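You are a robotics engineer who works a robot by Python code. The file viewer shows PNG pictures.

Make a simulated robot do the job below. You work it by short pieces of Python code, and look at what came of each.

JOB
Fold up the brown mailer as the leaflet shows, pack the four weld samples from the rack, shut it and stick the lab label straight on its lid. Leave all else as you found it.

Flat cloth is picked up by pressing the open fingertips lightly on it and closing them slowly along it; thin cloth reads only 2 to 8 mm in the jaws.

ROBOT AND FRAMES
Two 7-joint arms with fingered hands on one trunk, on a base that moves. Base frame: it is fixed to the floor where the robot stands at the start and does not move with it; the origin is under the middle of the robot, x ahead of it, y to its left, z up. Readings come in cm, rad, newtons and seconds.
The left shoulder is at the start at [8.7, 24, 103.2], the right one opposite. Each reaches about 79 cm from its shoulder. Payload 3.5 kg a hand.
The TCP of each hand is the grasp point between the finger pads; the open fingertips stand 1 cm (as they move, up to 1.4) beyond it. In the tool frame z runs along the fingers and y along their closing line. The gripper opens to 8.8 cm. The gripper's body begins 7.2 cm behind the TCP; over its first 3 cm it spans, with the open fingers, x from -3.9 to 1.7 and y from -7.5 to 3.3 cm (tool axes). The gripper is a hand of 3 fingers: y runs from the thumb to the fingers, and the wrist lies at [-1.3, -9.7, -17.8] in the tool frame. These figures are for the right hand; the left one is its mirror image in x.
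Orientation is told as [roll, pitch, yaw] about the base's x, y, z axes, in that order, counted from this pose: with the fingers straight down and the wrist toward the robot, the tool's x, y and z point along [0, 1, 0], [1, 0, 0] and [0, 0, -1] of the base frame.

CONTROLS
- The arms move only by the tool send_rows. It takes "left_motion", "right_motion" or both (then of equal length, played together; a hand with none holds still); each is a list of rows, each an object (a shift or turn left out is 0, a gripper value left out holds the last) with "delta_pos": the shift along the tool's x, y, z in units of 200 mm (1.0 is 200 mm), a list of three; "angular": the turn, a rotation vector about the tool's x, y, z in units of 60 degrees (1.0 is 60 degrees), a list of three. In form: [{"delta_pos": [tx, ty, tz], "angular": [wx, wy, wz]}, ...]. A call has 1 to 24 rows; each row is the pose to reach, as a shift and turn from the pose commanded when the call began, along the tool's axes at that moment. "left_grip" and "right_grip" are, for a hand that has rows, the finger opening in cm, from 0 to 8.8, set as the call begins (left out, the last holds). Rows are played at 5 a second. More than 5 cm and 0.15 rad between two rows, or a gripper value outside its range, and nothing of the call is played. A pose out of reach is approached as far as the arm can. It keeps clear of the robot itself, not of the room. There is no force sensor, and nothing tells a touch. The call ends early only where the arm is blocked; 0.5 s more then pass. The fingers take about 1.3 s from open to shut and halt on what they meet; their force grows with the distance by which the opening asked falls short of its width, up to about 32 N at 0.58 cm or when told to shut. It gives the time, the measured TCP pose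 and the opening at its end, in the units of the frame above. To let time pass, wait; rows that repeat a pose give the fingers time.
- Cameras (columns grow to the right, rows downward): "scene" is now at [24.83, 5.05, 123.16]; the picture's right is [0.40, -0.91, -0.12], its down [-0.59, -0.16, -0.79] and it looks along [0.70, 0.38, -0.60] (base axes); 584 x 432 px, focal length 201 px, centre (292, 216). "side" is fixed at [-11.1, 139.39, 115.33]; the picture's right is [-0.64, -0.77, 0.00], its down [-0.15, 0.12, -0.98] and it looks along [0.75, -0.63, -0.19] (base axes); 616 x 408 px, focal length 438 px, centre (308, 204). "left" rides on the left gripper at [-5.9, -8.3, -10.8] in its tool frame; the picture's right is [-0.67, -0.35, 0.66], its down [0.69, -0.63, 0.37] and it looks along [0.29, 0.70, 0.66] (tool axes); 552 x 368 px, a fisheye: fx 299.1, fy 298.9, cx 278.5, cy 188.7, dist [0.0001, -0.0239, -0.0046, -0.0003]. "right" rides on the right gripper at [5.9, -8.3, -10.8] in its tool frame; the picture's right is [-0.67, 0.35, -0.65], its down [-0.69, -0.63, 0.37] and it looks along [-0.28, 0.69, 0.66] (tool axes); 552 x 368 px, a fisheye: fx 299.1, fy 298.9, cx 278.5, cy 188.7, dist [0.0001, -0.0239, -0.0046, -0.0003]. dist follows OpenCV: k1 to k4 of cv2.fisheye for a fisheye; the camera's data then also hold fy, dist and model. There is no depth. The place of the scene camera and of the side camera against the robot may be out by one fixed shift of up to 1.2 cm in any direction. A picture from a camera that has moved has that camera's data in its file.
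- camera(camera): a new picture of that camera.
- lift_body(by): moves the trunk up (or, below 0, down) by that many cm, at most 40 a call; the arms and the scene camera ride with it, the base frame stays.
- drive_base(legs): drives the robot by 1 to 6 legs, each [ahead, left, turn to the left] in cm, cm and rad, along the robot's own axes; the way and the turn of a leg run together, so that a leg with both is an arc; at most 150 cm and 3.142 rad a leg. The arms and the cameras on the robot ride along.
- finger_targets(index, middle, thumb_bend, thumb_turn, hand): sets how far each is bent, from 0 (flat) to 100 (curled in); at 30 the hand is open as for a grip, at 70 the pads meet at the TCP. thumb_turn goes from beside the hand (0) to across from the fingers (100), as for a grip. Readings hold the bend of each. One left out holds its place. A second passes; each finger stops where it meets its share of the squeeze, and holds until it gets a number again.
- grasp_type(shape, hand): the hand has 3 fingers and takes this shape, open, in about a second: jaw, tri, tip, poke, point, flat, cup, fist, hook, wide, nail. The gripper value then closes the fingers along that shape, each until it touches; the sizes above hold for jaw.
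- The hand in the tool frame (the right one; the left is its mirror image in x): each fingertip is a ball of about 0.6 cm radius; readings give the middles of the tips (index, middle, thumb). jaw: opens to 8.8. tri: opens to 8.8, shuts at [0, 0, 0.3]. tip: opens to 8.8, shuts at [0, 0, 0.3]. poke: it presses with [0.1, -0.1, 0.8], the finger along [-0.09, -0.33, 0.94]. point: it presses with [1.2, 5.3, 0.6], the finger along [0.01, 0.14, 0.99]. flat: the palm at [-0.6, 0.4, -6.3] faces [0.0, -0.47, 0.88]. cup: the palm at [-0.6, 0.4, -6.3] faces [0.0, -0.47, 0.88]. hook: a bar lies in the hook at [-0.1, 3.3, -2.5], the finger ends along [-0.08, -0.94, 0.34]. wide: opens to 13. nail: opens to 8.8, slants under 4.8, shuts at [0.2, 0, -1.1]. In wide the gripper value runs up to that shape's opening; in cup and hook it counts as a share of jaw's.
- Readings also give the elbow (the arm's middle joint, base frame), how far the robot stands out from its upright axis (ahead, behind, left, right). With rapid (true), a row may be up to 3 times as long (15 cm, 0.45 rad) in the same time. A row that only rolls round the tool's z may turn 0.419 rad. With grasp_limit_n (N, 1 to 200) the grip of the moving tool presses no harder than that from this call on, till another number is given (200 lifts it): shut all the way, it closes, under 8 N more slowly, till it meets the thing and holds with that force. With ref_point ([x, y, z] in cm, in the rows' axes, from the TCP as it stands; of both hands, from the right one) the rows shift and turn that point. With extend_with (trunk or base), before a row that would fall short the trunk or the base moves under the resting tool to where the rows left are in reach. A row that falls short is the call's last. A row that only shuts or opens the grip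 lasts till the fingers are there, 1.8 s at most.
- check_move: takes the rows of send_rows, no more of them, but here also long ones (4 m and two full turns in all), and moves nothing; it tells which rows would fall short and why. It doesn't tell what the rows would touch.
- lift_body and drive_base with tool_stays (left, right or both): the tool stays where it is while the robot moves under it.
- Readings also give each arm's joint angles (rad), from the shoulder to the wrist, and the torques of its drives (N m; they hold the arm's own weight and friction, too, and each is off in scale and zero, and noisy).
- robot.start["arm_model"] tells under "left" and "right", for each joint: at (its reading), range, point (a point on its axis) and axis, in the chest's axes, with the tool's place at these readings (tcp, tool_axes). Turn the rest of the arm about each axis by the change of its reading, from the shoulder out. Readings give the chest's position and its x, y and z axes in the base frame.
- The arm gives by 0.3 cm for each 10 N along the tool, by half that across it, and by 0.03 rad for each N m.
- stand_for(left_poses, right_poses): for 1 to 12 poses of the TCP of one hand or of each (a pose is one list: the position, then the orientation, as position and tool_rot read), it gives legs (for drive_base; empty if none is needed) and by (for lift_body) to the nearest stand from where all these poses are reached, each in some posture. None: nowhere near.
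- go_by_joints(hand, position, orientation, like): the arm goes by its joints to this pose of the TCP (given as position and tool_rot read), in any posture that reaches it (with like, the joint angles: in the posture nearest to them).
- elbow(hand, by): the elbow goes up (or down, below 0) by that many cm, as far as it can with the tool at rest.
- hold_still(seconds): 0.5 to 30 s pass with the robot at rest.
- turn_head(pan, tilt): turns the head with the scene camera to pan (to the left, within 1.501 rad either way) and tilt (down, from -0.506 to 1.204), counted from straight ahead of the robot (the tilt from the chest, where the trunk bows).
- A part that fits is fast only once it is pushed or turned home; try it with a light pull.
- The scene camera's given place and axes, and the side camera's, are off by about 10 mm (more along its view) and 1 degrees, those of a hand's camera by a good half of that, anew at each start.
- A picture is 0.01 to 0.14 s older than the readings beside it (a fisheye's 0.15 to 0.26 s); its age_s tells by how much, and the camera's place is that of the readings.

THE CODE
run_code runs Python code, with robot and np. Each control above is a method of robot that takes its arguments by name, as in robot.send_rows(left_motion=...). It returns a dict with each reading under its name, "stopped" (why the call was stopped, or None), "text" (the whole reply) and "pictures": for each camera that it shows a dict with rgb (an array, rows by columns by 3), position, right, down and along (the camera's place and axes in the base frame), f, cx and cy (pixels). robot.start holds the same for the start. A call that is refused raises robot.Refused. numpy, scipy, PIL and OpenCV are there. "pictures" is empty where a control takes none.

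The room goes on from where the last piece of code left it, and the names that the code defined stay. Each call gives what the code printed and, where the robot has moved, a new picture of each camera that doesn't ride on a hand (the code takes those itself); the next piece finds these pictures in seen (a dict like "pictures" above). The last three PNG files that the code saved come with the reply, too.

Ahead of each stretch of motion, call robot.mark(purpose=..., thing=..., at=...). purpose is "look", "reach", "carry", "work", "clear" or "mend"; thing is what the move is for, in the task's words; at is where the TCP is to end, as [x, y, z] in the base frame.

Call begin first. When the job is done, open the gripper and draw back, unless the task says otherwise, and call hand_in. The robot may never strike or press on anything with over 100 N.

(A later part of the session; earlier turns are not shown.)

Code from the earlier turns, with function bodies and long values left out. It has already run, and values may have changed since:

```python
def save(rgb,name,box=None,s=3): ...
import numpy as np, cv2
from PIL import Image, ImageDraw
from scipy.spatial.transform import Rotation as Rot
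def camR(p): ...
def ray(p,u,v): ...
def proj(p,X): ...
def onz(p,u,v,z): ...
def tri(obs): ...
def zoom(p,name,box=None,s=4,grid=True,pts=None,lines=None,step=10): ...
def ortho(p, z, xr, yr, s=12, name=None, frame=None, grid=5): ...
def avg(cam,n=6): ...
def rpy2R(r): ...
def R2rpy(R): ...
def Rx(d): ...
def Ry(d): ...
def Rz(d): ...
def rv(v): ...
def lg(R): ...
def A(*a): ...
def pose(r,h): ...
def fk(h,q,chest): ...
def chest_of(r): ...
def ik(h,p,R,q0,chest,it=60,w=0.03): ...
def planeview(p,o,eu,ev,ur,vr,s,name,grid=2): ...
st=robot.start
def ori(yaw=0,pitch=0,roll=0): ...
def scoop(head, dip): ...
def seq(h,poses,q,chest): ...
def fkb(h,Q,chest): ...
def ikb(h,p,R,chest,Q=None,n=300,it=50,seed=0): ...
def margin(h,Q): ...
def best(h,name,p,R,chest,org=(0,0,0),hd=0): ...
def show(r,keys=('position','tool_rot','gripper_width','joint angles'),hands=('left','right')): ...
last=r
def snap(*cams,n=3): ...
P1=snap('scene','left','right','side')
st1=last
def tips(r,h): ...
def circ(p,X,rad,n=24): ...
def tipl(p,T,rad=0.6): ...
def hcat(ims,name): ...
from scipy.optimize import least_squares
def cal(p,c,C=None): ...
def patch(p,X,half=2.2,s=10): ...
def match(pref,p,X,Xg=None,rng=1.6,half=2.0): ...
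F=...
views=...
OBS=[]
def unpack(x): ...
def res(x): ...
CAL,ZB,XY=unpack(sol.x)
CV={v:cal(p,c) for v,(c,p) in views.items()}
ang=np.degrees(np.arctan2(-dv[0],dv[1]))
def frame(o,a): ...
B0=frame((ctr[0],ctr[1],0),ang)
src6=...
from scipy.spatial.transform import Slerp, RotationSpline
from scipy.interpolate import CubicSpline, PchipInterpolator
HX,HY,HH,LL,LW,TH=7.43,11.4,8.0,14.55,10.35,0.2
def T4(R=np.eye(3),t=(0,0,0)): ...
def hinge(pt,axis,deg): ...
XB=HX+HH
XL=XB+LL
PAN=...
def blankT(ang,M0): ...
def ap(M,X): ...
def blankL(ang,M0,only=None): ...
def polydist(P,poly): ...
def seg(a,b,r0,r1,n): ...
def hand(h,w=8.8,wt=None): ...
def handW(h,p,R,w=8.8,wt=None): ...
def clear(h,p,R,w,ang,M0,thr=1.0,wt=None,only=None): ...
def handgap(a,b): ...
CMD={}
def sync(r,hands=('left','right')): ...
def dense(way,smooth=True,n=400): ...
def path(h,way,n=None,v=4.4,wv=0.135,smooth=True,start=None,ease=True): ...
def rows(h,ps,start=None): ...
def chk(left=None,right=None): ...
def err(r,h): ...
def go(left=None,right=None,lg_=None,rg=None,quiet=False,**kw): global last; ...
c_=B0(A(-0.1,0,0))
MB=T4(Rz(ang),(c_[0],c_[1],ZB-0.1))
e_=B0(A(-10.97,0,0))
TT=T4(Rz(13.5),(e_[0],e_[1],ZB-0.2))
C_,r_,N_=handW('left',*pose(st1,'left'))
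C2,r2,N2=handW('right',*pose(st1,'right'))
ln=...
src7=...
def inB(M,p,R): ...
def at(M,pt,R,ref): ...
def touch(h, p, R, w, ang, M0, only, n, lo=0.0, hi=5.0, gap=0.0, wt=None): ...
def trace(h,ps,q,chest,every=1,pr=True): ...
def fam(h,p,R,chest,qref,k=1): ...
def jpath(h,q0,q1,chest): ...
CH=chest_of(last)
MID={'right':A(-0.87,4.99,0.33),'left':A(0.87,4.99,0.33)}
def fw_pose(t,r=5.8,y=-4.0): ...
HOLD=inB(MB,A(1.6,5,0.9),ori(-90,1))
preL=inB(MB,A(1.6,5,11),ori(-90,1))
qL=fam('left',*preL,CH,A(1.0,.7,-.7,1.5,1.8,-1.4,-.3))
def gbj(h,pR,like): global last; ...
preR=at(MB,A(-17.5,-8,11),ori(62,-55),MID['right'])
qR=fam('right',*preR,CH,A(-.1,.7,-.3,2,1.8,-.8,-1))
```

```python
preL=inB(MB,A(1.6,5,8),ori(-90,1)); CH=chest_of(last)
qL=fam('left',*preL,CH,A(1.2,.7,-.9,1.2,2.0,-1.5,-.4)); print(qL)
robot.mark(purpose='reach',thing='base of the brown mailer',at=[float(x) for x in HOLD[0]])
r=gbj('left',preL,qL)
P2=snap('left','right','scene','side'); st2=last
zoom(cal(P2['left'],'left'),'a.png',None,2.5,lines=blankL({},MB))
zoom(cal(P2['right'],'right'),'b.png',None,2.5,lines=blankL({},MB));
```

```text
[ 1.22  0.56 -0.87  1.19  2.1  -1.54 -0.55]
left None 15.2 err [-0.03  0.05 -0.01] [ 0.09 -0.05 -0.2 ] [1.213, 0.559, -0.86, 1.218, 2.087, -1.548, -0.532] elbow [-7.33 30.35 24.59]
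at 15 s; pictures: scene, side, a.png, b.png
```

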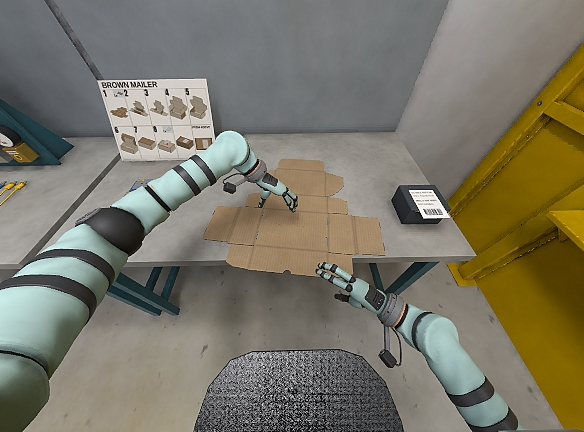

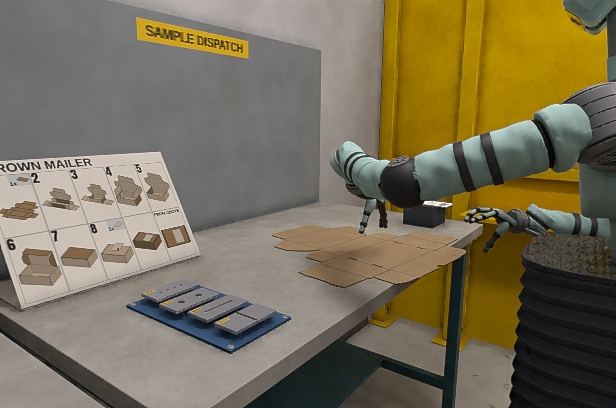

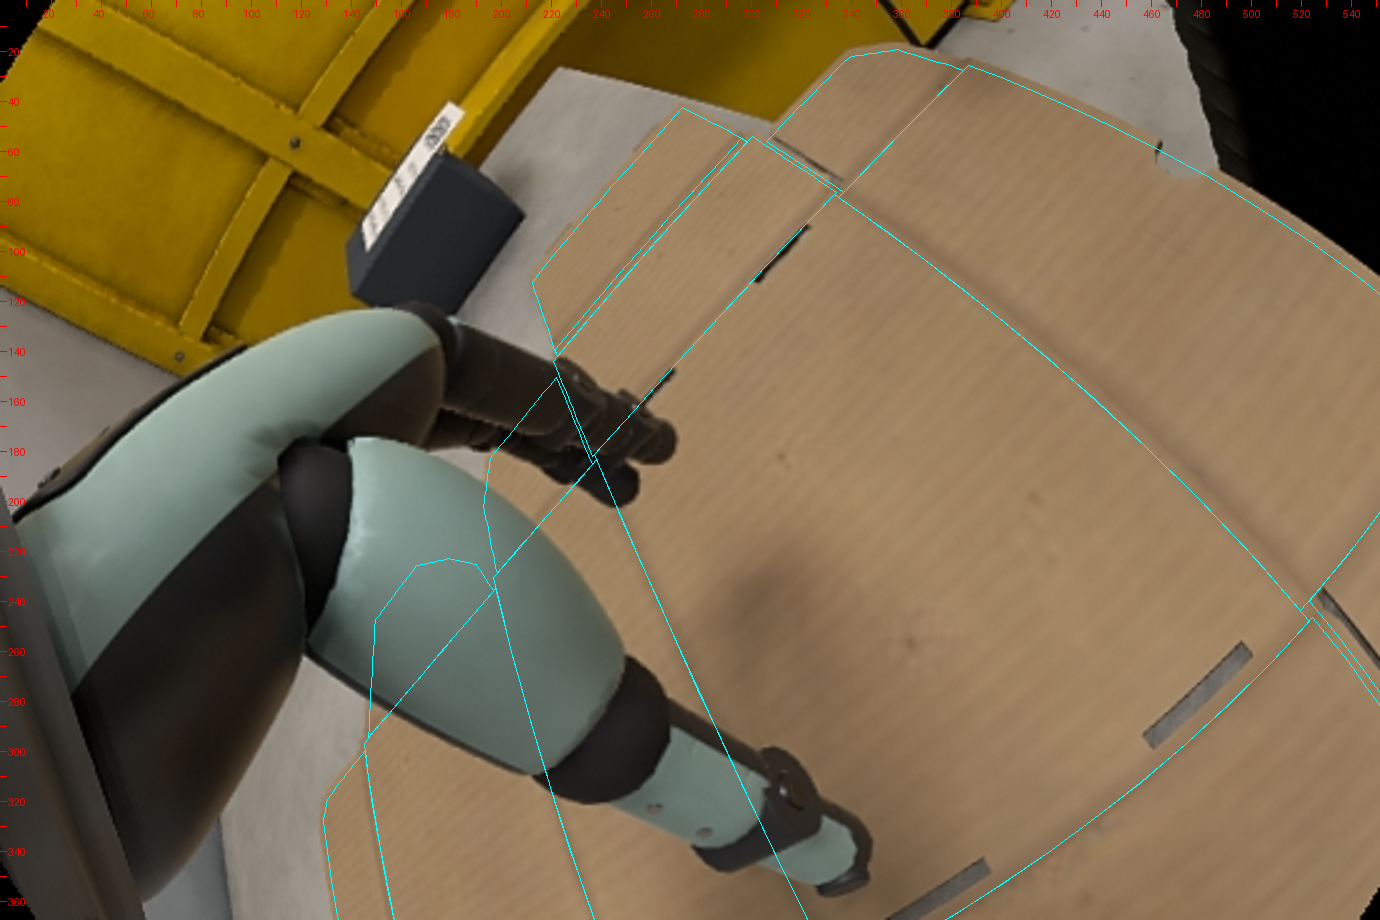

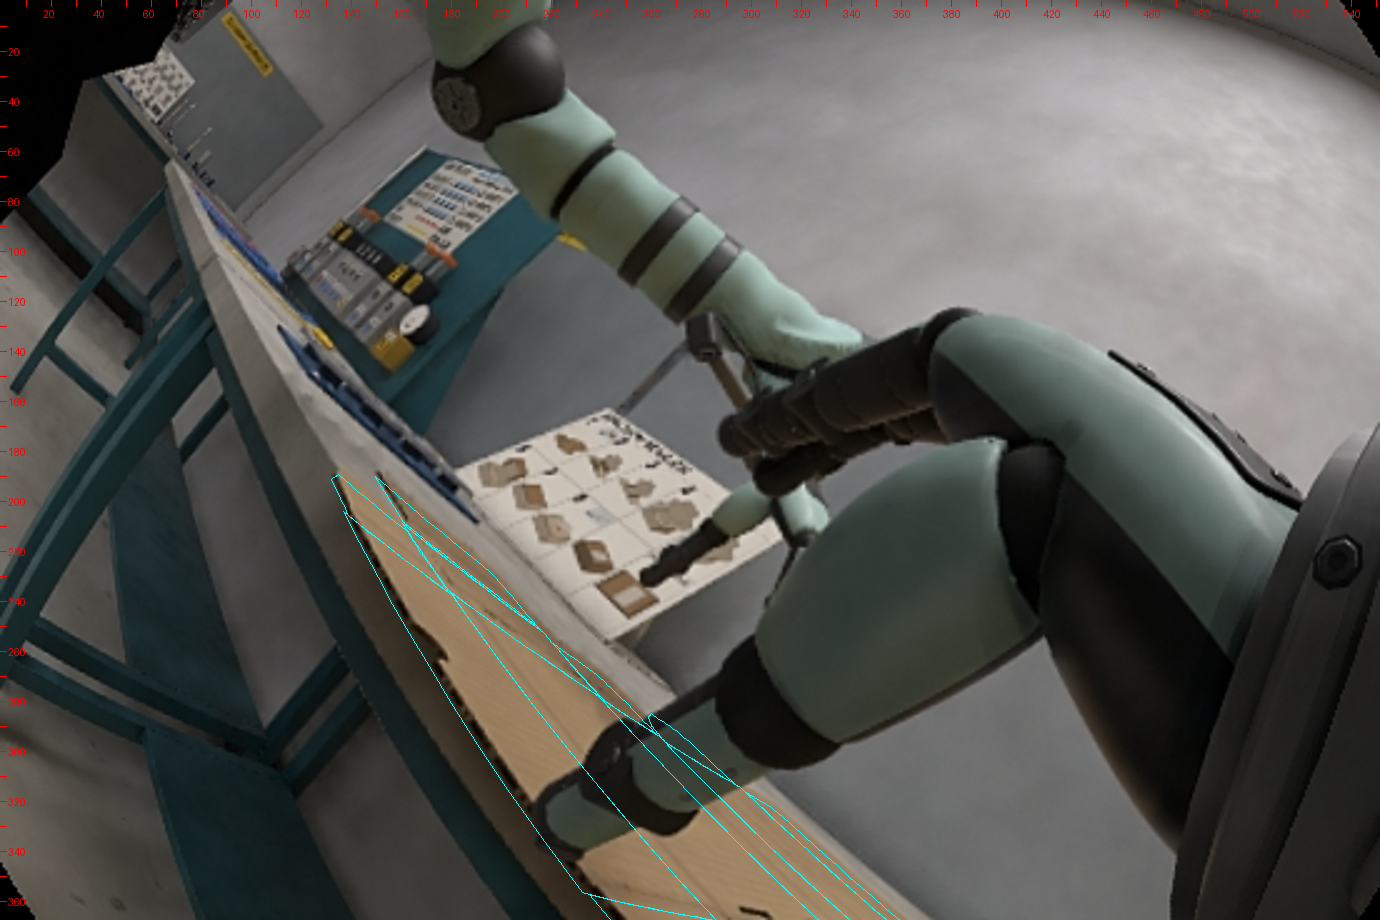

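```python
views['L2']=('left',P2['left']); views['S2']=('scene',P2['scene']); views['D2']=('side',P2['side']); views['R2']=('right',P2['right'])
for i,(x,y) in enumerate(F):
    m=match(P1['right'],cal(P2['left'],'left'),A(x,y,80),A(*XY[i],ZB),rng=1.0,half=1.8)
    if m: print(i,m)
    if m and m[1]>0.8: OBS.append(('L2',i,m[0],m[1]))
T=np.r_[tips(st2,'left'),tips(st2,'right')]
a=zoom(cal(P2['scene'],'scene'),'a.png',(245,180,365,310),6,lines=tipl(cal(P2['scene'],'scene'),T))
b=zoom(cal(P2['side'],'side'),'b.png',(345,200,505,260),6,lines=tipl(cal(P2['side'],'side'),T))
c=zoom(cal(P2['right'],'right'),'c.png',(120,180,300,368),6,lines=tipl(cal(P2['right'],'right'),T[:3])+blankL({},MB,['front','eFL','eFR'])+[(ap(TT,[0,-25,0]),ap(TT,[0,15,0])),(ap(TT,[0,15,0]),ap(TT,[0,75,0]))])
```

```text
8 (array([127.65, 321.34]), np.float32(0.98539335))
10 (array([144.6 , 297.63]), np.float32(0.9976364))
12 (array([192.45, 230.68]), np.float32(0.58477706))
13 (array([193.57, 185.82]), np.float32(0.7092226))
15 (array([476.69, 280.36]), np.float32(0.9780872))
17 (array([314.57, 102.03]), np.float32(0.46087113))
18 (array([468.16,  65.99]), np.float32(0.97339123))
at 15 s; pictures: a.png, b.png, c.png
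```

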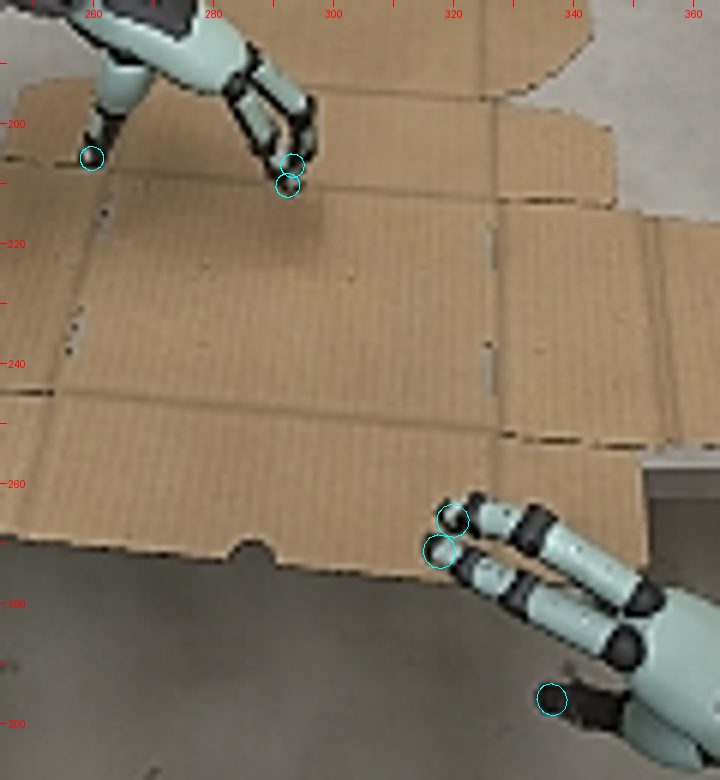

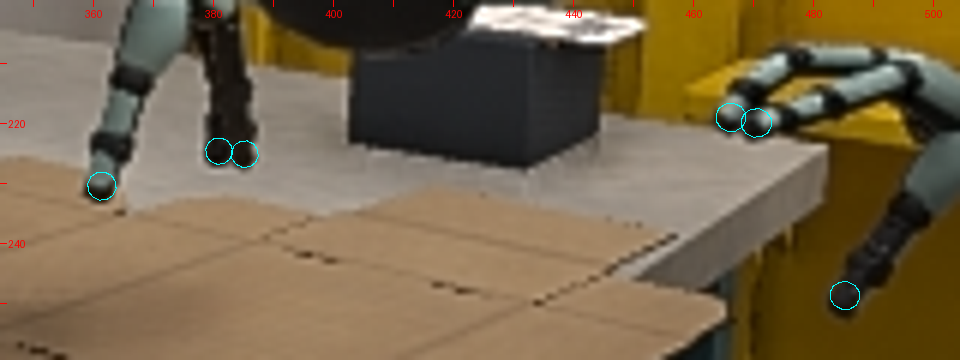

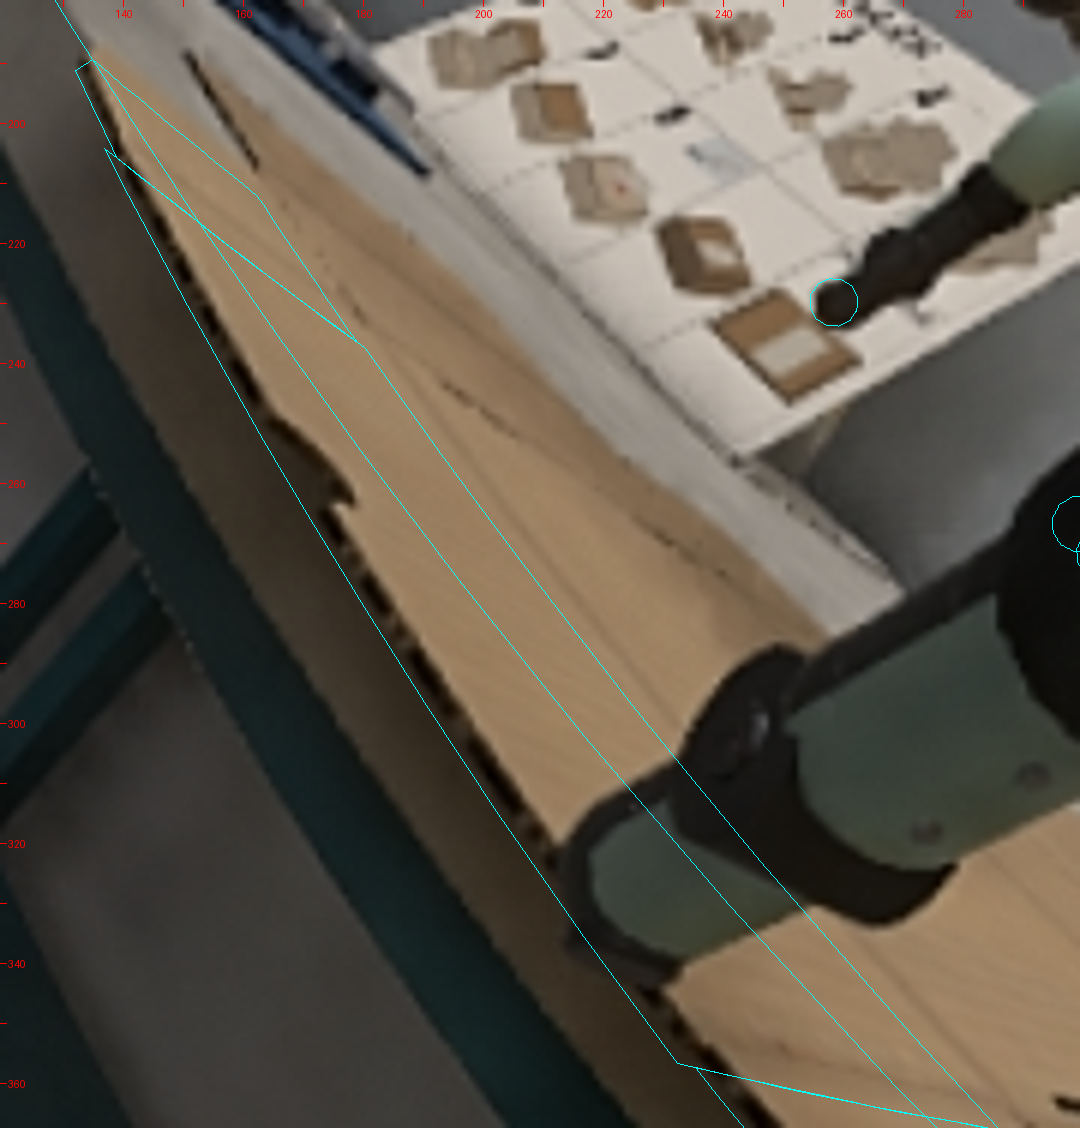

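```python
ZB=80.15; MB[2,3]=ZB-0.1; TT[2,3]=ZB-0.2
wayR=[at(MB,A(-18,-6.5,3),ori(62,-58),MID['right']),at(MB,A(-16.6,-4.8,-2.8),ori(62,-60),MID['right']),at(MB,A(-13.4,-4,-3.6),ori(62,-60),MID['right'])]
pr=path('right',wayR,v=3.2)
for p,R in pr: print(ap(np.linalg.inv(MB),p+R@MID['right']),clear('right',p,R,8.8,{},MB,2))
pl=path('left',[inB(MB,A(1.6,4.5,1.1),ori(-90,1))],n=len(pr))
chk(pl,pr)
pr2=path('right',[fw_pose(t) for t in range(0,111,10)],start=pr[-1],v=2)
r=robot.check_move(right_motion=rows('right',pr+pr2)); print(len(pr),len(pr2),r['text'])
```

```text
[-17.75  -7.78   9.39] {}
[-17.99  -7.26   6.5 ] {}
[-18.01  -6.64   3.62] {}
[-17.8   -5.98   0.77] {'front': (1.81, 'middle')}
[-17.1   -5.2   -1.98] {'front': (1.79, 'middle')}
[-14.87  -4.27  -3.45] {'front': (0.89, 'middle')}
[-13.4  -4.   -3.6] {'front': (0.78, 'middle'), 'eFR': (1.61, 'middle')}
every row is in reach
left fingertips at the last pose, as now bent (base frame): [[61.9, 47.9, 80.9], [63.3, 47.9, 80.8], [61.4, 57.8, 81.1]]
right fingertips at the last pose, as now bent (base frame): [[46.6, 43.1, 76.4], [47.9, 42.7, 76.5], [45.1, 38.3, 67.9]]
7 9 every row is in reach
right fingertips at the last pose, as now bent (base frame): [[54.0, 44.2, 85.8], [55.2, 43.5, 85.8], [49.8, 37.1, 80.2]]
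at 15 s; pictures: scene, side
```

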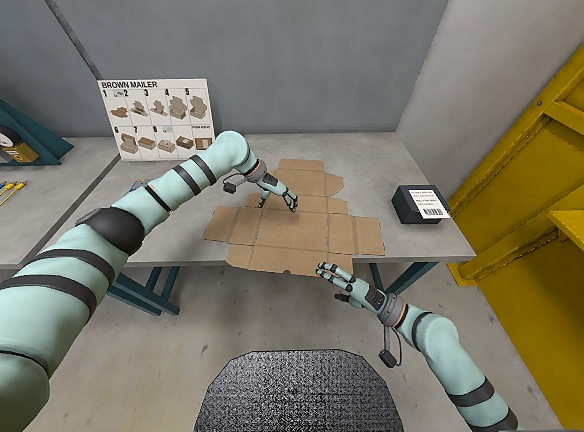

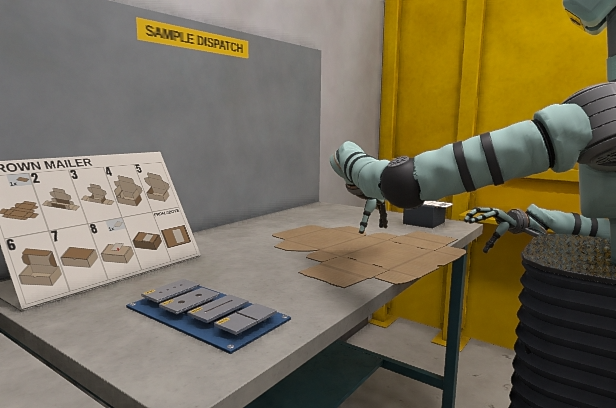

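```python
def tipz(r,h): return tips(r,h)[:,2]
pl=path('left',[inB(MB,A(1.6,4.5,1.15),ori(-90,-0.8))],n=len(pr))
robot.mark(purpose='reach',thing='base and front wall of the brown mailer',at=[float(x) for x in pl[-1][0]])
r=go(pl,pr); print(tipz(r,'left'),r['left_joint torques'])
robot.mark(purpose='work',thing='hold down the base of the brown mailer',at=[float(x) for x in pl[-1][0]-A(0,0,.5)])
r=go([(CMD['left'][0]-A(0,0,0.2),CMD['left'][1]),(CMD['left'][0]-A(0,0,0.4),CMD['left'][1])]); print(tipz(r,'left'),r['left_joint torques'],r['left_bend'])
```

```text
TEXT ["left joints allow a turn about the tool's z of: [0.698, -3.142]", "right joints allow a turn about the tool's z of: [1.92, -6.283]"]
left t 17.1 err [ 0.07 -0.02 -0.01] [ 0.16  0.13 -0.2 ] w 8.77 q [1.122, 0.468, -0.85, 1.089, 2.007, -1.461, -0.702] tips [[-0.55, 4.9, 0.18], [0.87, 4.98, 0.3], [-0.07, -5.05, 0.12]]
right t 17.1 err [-0.03  0.   -0.04] [0.07 0.19 0.1 ] w 8.79 q [-0.129, 0.126, -0.257, 1.546, 2.377, -0.983, -1.868] tips [[0.51, 4.92, 0.16], [-0.84, 4.99, 0.35], [-0.01, -5.03, 0.11]]
[81.07 80.94 81.01] [11.21, 2.64, 2.72, 3.47, 0.22, 0.19, 0.14]
TEXT ["left joints allow a turn about the tool's z of: [0.524, -3.142]"]
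left t 17.8 err [0.04 0.21 0.28] [-0.29 -0.03 -0.03] w 8.76 q [1.115, 0.468, -0.845, 1.084, 2.009, -1.456, -0.714] tips [[-0.55, 4.9, 0.18], [0.87, 5.08, 0.28], [-0.07, -5.05, 0.12]]
[80.99 80.9  80.86] [9.11, 2.44, 1.42, 2.04, -0.22, -0.35, 0.07] [30.0, 30.0, 30.0, 97.0]
at 18 s; pictures: scene, side
```

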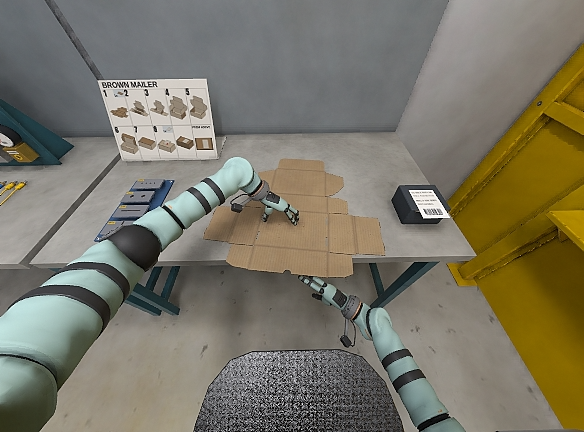

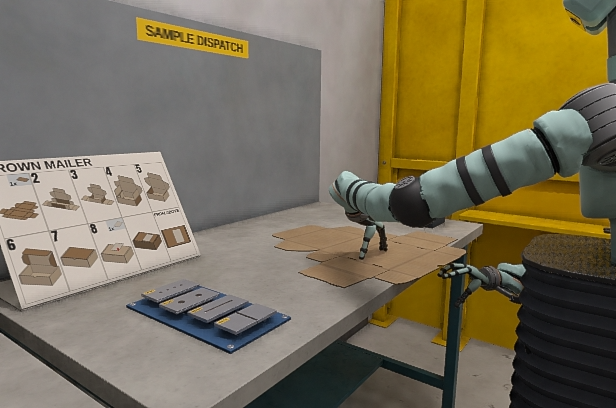

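```python
src8=r'''
def cams(*cs):
    return {c:cal(robot.camera(camera=c)['pictures'][c],c) for c in cs}
def auto(p,pts,m=25):
    q=proj(p,pts); Hh,Ww=np.asarray(p['rgb']).shape[:2]; q=q[(np.abs(q)<2000).all(1)]
    return (int(max(0,q[:,0].min()-m)),int(max(0,q[:,1].min()-m)),int(min(Ww,q[:,0].max()+m)),int(min(Hh,q[:,1].max()+m)))
def view(ang,M,over=True,hc=('left','right'),only=None,extra=[]):
    global PIC
    PIC=cams('scene','side',*hc); ln=blankL(ang,M,only)+list(extra); pts=np.array([a for a,b in blankL(ang,M)])
    ims=[]
    for c in('scene','side'):
        b=auto(PIC[c],pts,18); s=min(1400/(b[2]-b[0]),640/(b[3]-b[1])); ims.append(zoom(PIC[c],'t.png',b,s,lines=ln if over else None))
    import os; os.remove('t.png')
    o=Image.new('RGB',(max(i.width for i in ims),sum(i.height for i in ims))); o.paste(ims[0],(0,0)); o.paste(ims[1],(0,ims[0].height)); o.save('a.png')
    for c,nm in zip(hc,('b.png','c.png')): zoom(PIC[c],nm,None,2.2,lines=ln if over else None)
'''
open('h8.py','w').write(src8); exec(src8)
s6=open('h6.py').read().replace("if l.split(':')[0] not in st]","if l.split(':')[0] not in st and 'allow a turn' not in l]"); open('h6.py','w').write(s6)
_c=dict(CMD); exec(s6); CMD.update(_c)
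ZB=80.25; MB[2,3]=ZB-0.1; TT[2,3]=ZB-0.2
pr=path('right',[fw_pose(t) for t in range(0,113,8)],v=1.6)
robot.mark(purpose='work',thing='front wall of the brown mailer',at=[float(x) for x in pr[-1][0]])
r=go(right=pr); print(len(pr),err(r,'left'),r['right_joint torques'])
view({'front':112},MB)
```

```text
right t 20.3 err [-0.02 -0.08  0.27] [ 0.24 -0.27  0.23] w 8.79 q [0.017, 0.232, -0.323, 2.155, 0.862, -0.878, -0.202] tips [[0.51, 4.92, 0.16], [-0.9, 5.04, 0.28], [-0.01, -5.03, 0.11]]
11 (array([-0.01, -0.05,  0.35]), array([-0.39, -0.1 ,  0.09])) [5.46, -1.4, 2.17, 4.79, -0.09, 0.66, -0.07]
at 20 s; pictures: scene, side, a.png, b.png, c.png
```

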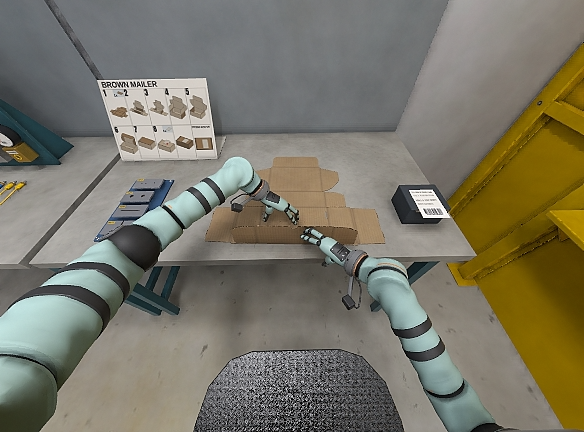

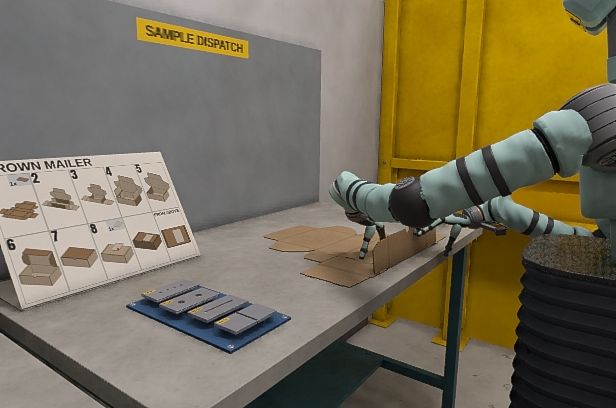

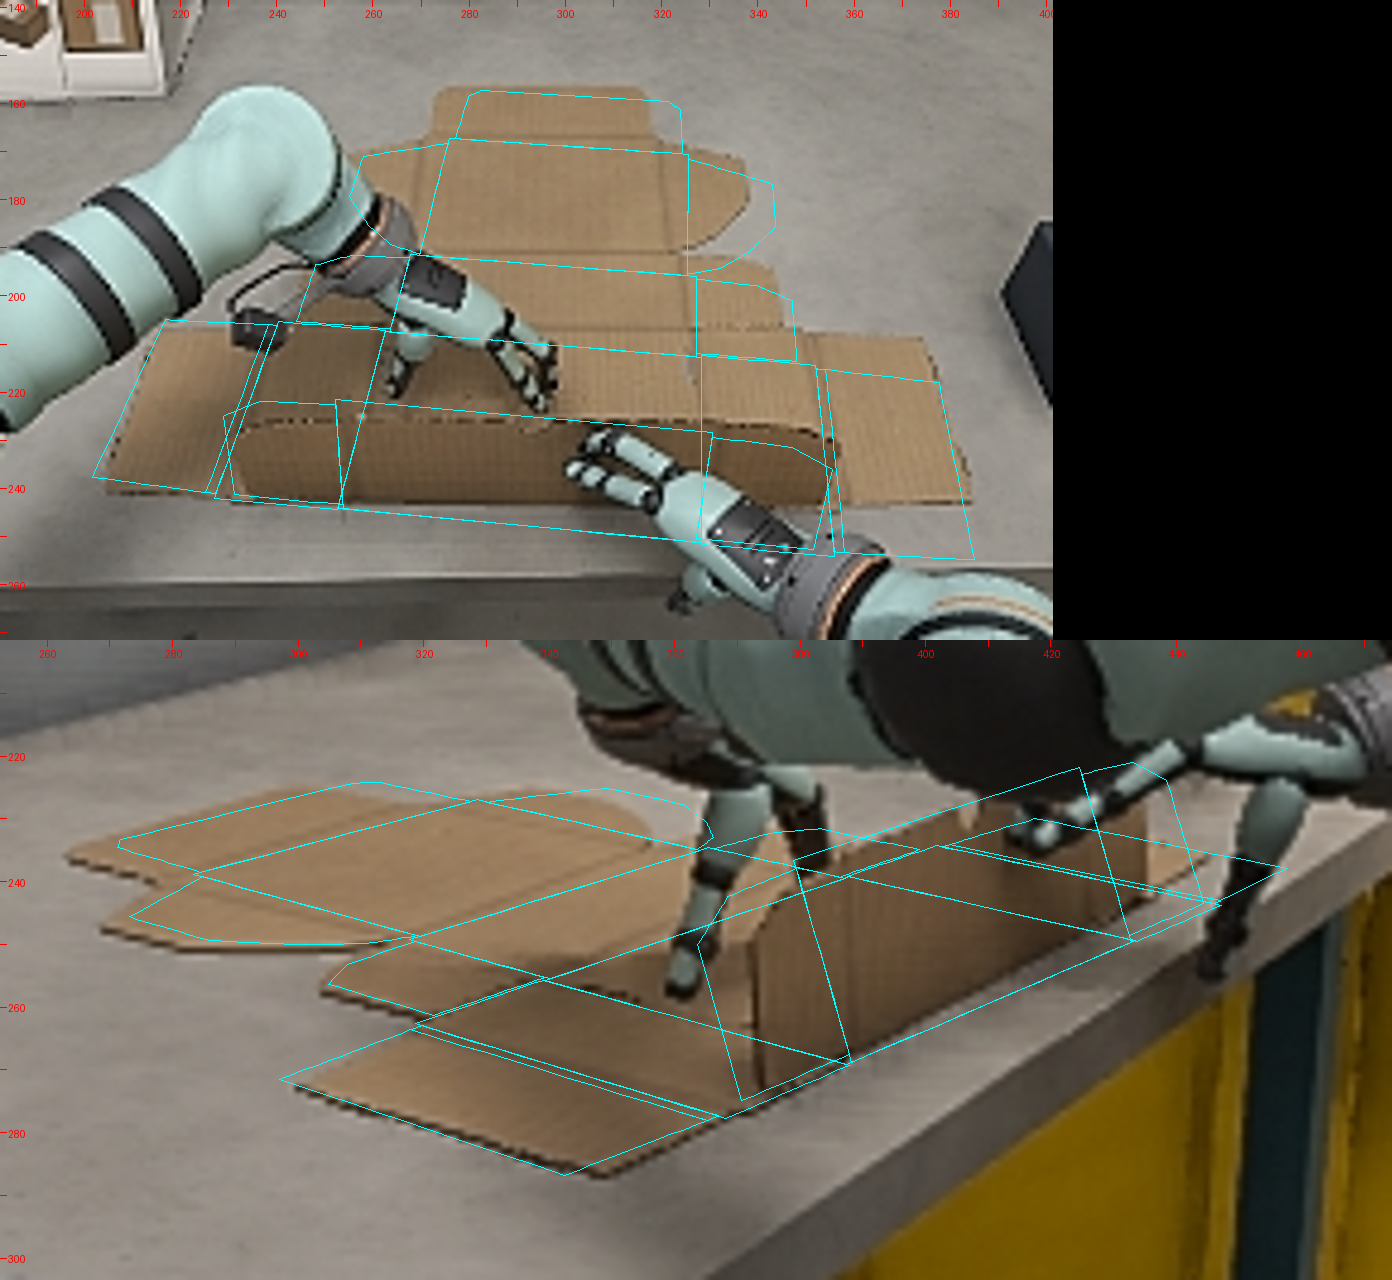

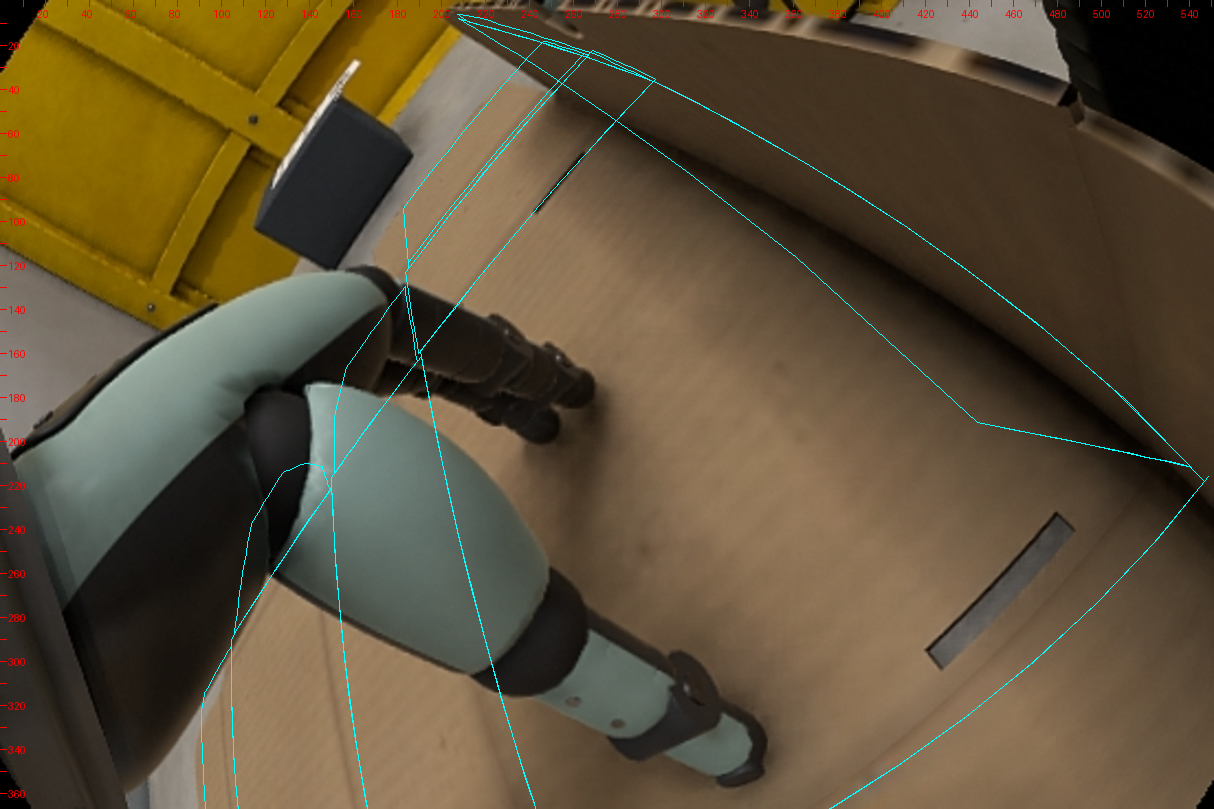

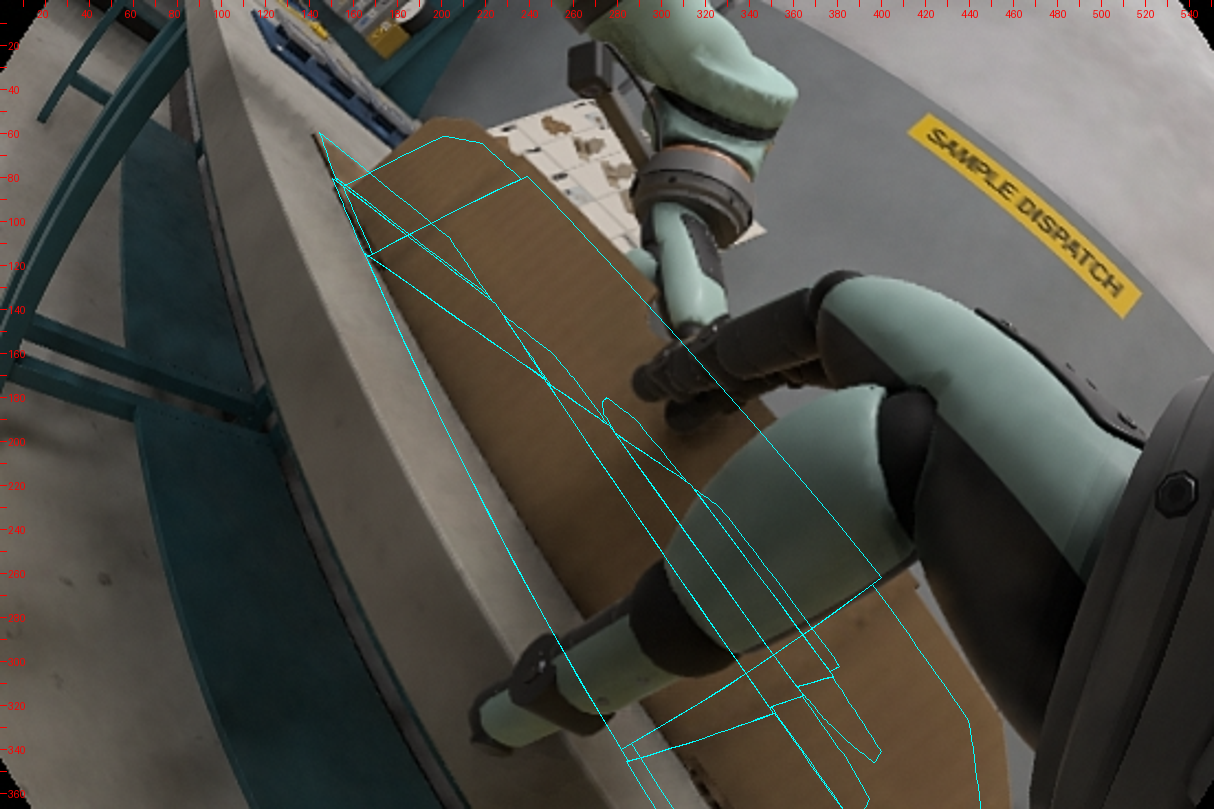

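```python
src9=r'''
from scipy.ndimage import map_coordinates, gaussian_filter
def robot_spheres(r):
    Cs=[];rs=[]
    for h in('left','right'):
        p,R=pose(r,h); C,rr,N=handW(h,p,R,min(8.8,max(0,r[h+'_gripper_width']))); k=N!='cam'
        Cs.append(C);rs.append(rr+0.25)
        w=p+R@A(1.3 if h=='left' else -1.3,-9.7,-17.8); e=np.array(r[h+'_elbow']); c,Cc=chest_of(r); s=c+Cc@A(3,24 if h=='left' else -24,0)
        Cs.append(np.r_[np.linspace(w,e,12),np.linspace(e,s,10)]); rs.append(np.r_[np.full(12,4.6),np.full(10,5.2)])
    return np.vstack(Cs),np.concatenate(rs)
def visible(p,X,Ts,sph,own):
    o=np.array(p['position']); d=X-o; Ln=np.linalg.norm(d,axis=1); d=d/Ln[:,None]; ok=np.ones(len(X),bool)
    C,r=sph; k=np.linalg.norm(C-o,axis=1)>r+1.5; C=C[k];r=r[k]
    t=d@(C-o).T; dd=((C-o)**2).sum(1)-t**2; ok&=~((dd<r**2)&(t>0)&(t<Ln[:,None])).any(1)
    for kk,(a,b,c,poly) in PAN.items():
        Mi=np.linalg.inv(Ts[kk]); oo=ap(Mi,o); dl=d@Mi[:3,:3].T; t=-oo[2]/np.where(np.abs(dl[:,2])<1e-9,1e-9,dl[:,2]); Pq=oo+dl*t[:,None]
        ok&=~((polydist(Pq,poly)+TH/2<1e-6)&(t>0)&(t<Ln-0.6)&(own!=kk))
    return ok
def mk(M0,ang,names,x):
    a=dict(ang); M=M0.copy(); d=dict(zip(names,x))
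    M=M0@T4(Rz(d.get('yaw',0))@Ry(d.get('pit',0))@Rx(d.get('rol',0)),(d.get('x',0),d.get('y',0),d.get('z',0)))
    for k in names:
        if k in PAN: a[k]=ang.get(k,0)+d[k]
    return M,a
def fit(pics,M0,ang,names,r=None,ks=(8,5,3,2),skip=(),picks=()):
    r=r or last; sph=robot_spheres(r); x=np.zeros(len(names))
    G={c:gaussian_filter(np.log(np.asarray(p['rgb']).astype(float)+25),(0.7,0.7,0)) for c,p in pics.items()}
    for k in ks:
        M,a=mk(M0,ang,names,x); Ts=blankT(a,M); S=[]
        for nm,(par,hp,hax,poly) in PAN.items():
            if nm in skip or nm[0]=='b' and nm[1] in 'LR': continue
            V=np.array([(u,v,0) for u,v in poly],float)
            for v0,v1 in zip(V,np.roll(V,-1,0)):
                mid=(v0+v1)/2; dr=(v1-v0)/np.linalg.norm(v1-v0); flat=False
                for n2,(p2,hp2,ax2,_) in PAN.items():
                    if p2 and (n2==nm or p2==nm) and abs(dr@ax2)>0.99 and np.linalg.norm(np.cross(mid-hp2,ax2))<0.1 and (abs(a.get(n2,0))<35 or n2==nm): flat=True
                if flat: continue
                n=max(2,int(np.linalg.norm(v1-v0)/0.8))
                S+=[(nm,v0+(v1-v0)*t,dr) for t in (np.arange(n)+.5)/n]
        own=np.array([s[0] for s in S]); Pl=np.array([s[1] for s in S]); Dl=np.array([s[2] for s in S])
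        def W(Ts,P,idx=slice(None)):
            Ms=np.array([Ts[n] for n in own[idx]]); return np.einsum('nij,nj->ni',Ms[:,:3,:3],P[idx])+Ms[:,:3,3]
        X=W(Ts,Pl); X2=W(Ts,Pl+Dl*0.1); ob=[]
        for c,p in pics.items():
            q=proj(p,X); tq=proj(p,X2)-q; nq=np.c_[-tq[:,1],tq[:,0]]/(np.linalg.norm(tq,axis=1)[:,None]+1e-9); Hh,Ww=G[c].shape[:2]
            sc=p['f']/np.linalg.norm(X-p['position'],axis=1)/5; sc=np.clip(sc,1,4)
            ok=visible(p,X,Ts,sph,own)&(q[:,0]>4)&(q[:,0]<Ww-4)&(q[:,1]>4)&(q[:,1]<Hh-4); i=np.where(ok)[0]
            if len(i)==0: continue
            t=np.linspace(-1,1,41)[None]*k*sc[i,None]; U=q[i,None]+t[...,None]*nq[i,None]
            f=lambda U:np.stack([map_coordinates(G[c][...,j],[U[...,1],U[...,0]],order=1,mode='nearest') for j in range(3)],-1)
            hs=np.maximum(1,0.12*5*sc[i])[:,None,None]
            dI=f(U+nq[i,None]*hs)-f(U-nq[i,None]*hs); g=np.minimum(np.abs(dI.mean(-1)),0.5)+3*np.abs(dI[...,0]-dI[...,2])
            g=g*np.exp(-0.5*np.linspace(-1,1,41)**2); j=g.argmax(1); gm=g.max(1); keep=(gm>0.08)&(j>0)&(j<40)
            ob.append((p,i[keep],U[np.arange(len(i)),j][keep],nq[i][keep],sc[i][keep]))
        sg=np.array([20. if n in PAN else (5 if n in('yaw','pit','rol') else 3) for n in names])
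        def rs(x):
            M,a=mk(M0,ang,names,x); Ts=blankT(a,M)
            out=[((proj(p,W(Ts,Pl,i))-U)*n).sum(1)/sc/max(0.7,k/4) for p,i,U,n,sc in ob if len(i)]+[x/sg]
            for c,nm,loc,uv in picks: out.append((proj(pics[c],ap(Ts[nm],[*loc,0]))[0]-uv)/0.7); out+= [out[-1]]*9
            return np.concatenate(out)
        so=least_squares(rs,x,loss='cauchy' if not picks else 'soft_l1',x_scale=sg/10); x=so.x
    M,a=mk(M0,ang,names,x); Q=np.linalg.inv(TT)@M
    print('in T',Q[:3,3],'rpy',Rot.from_matrix(Q[:3,:3]).as_euler('xyz',degrees=True),{k:round(float(v),1) for k,v in a.items()},'med',np.median(np.abs(so.fun)).round(2))
    return M,a
def inT(x,y,yaw): return TT@T4(Rz(yaw),(x,y,0.1))
'''
open('h9.py','w').write(src9); exec(src9)
M1=MB@hinge((0,10,0),(0,0,1),6)
MB,ANG=fit(PIC,M1,{'front':95},['x','y','yaw','front'])
view(ANG,MB)
```

```text
in T [11.98 -1.72  0.1 ] rpy [ 0.    0.   -2.62] {'front': 96.1} med 0.56
at 20 s; pictures: a.png, b.png, c.png
```

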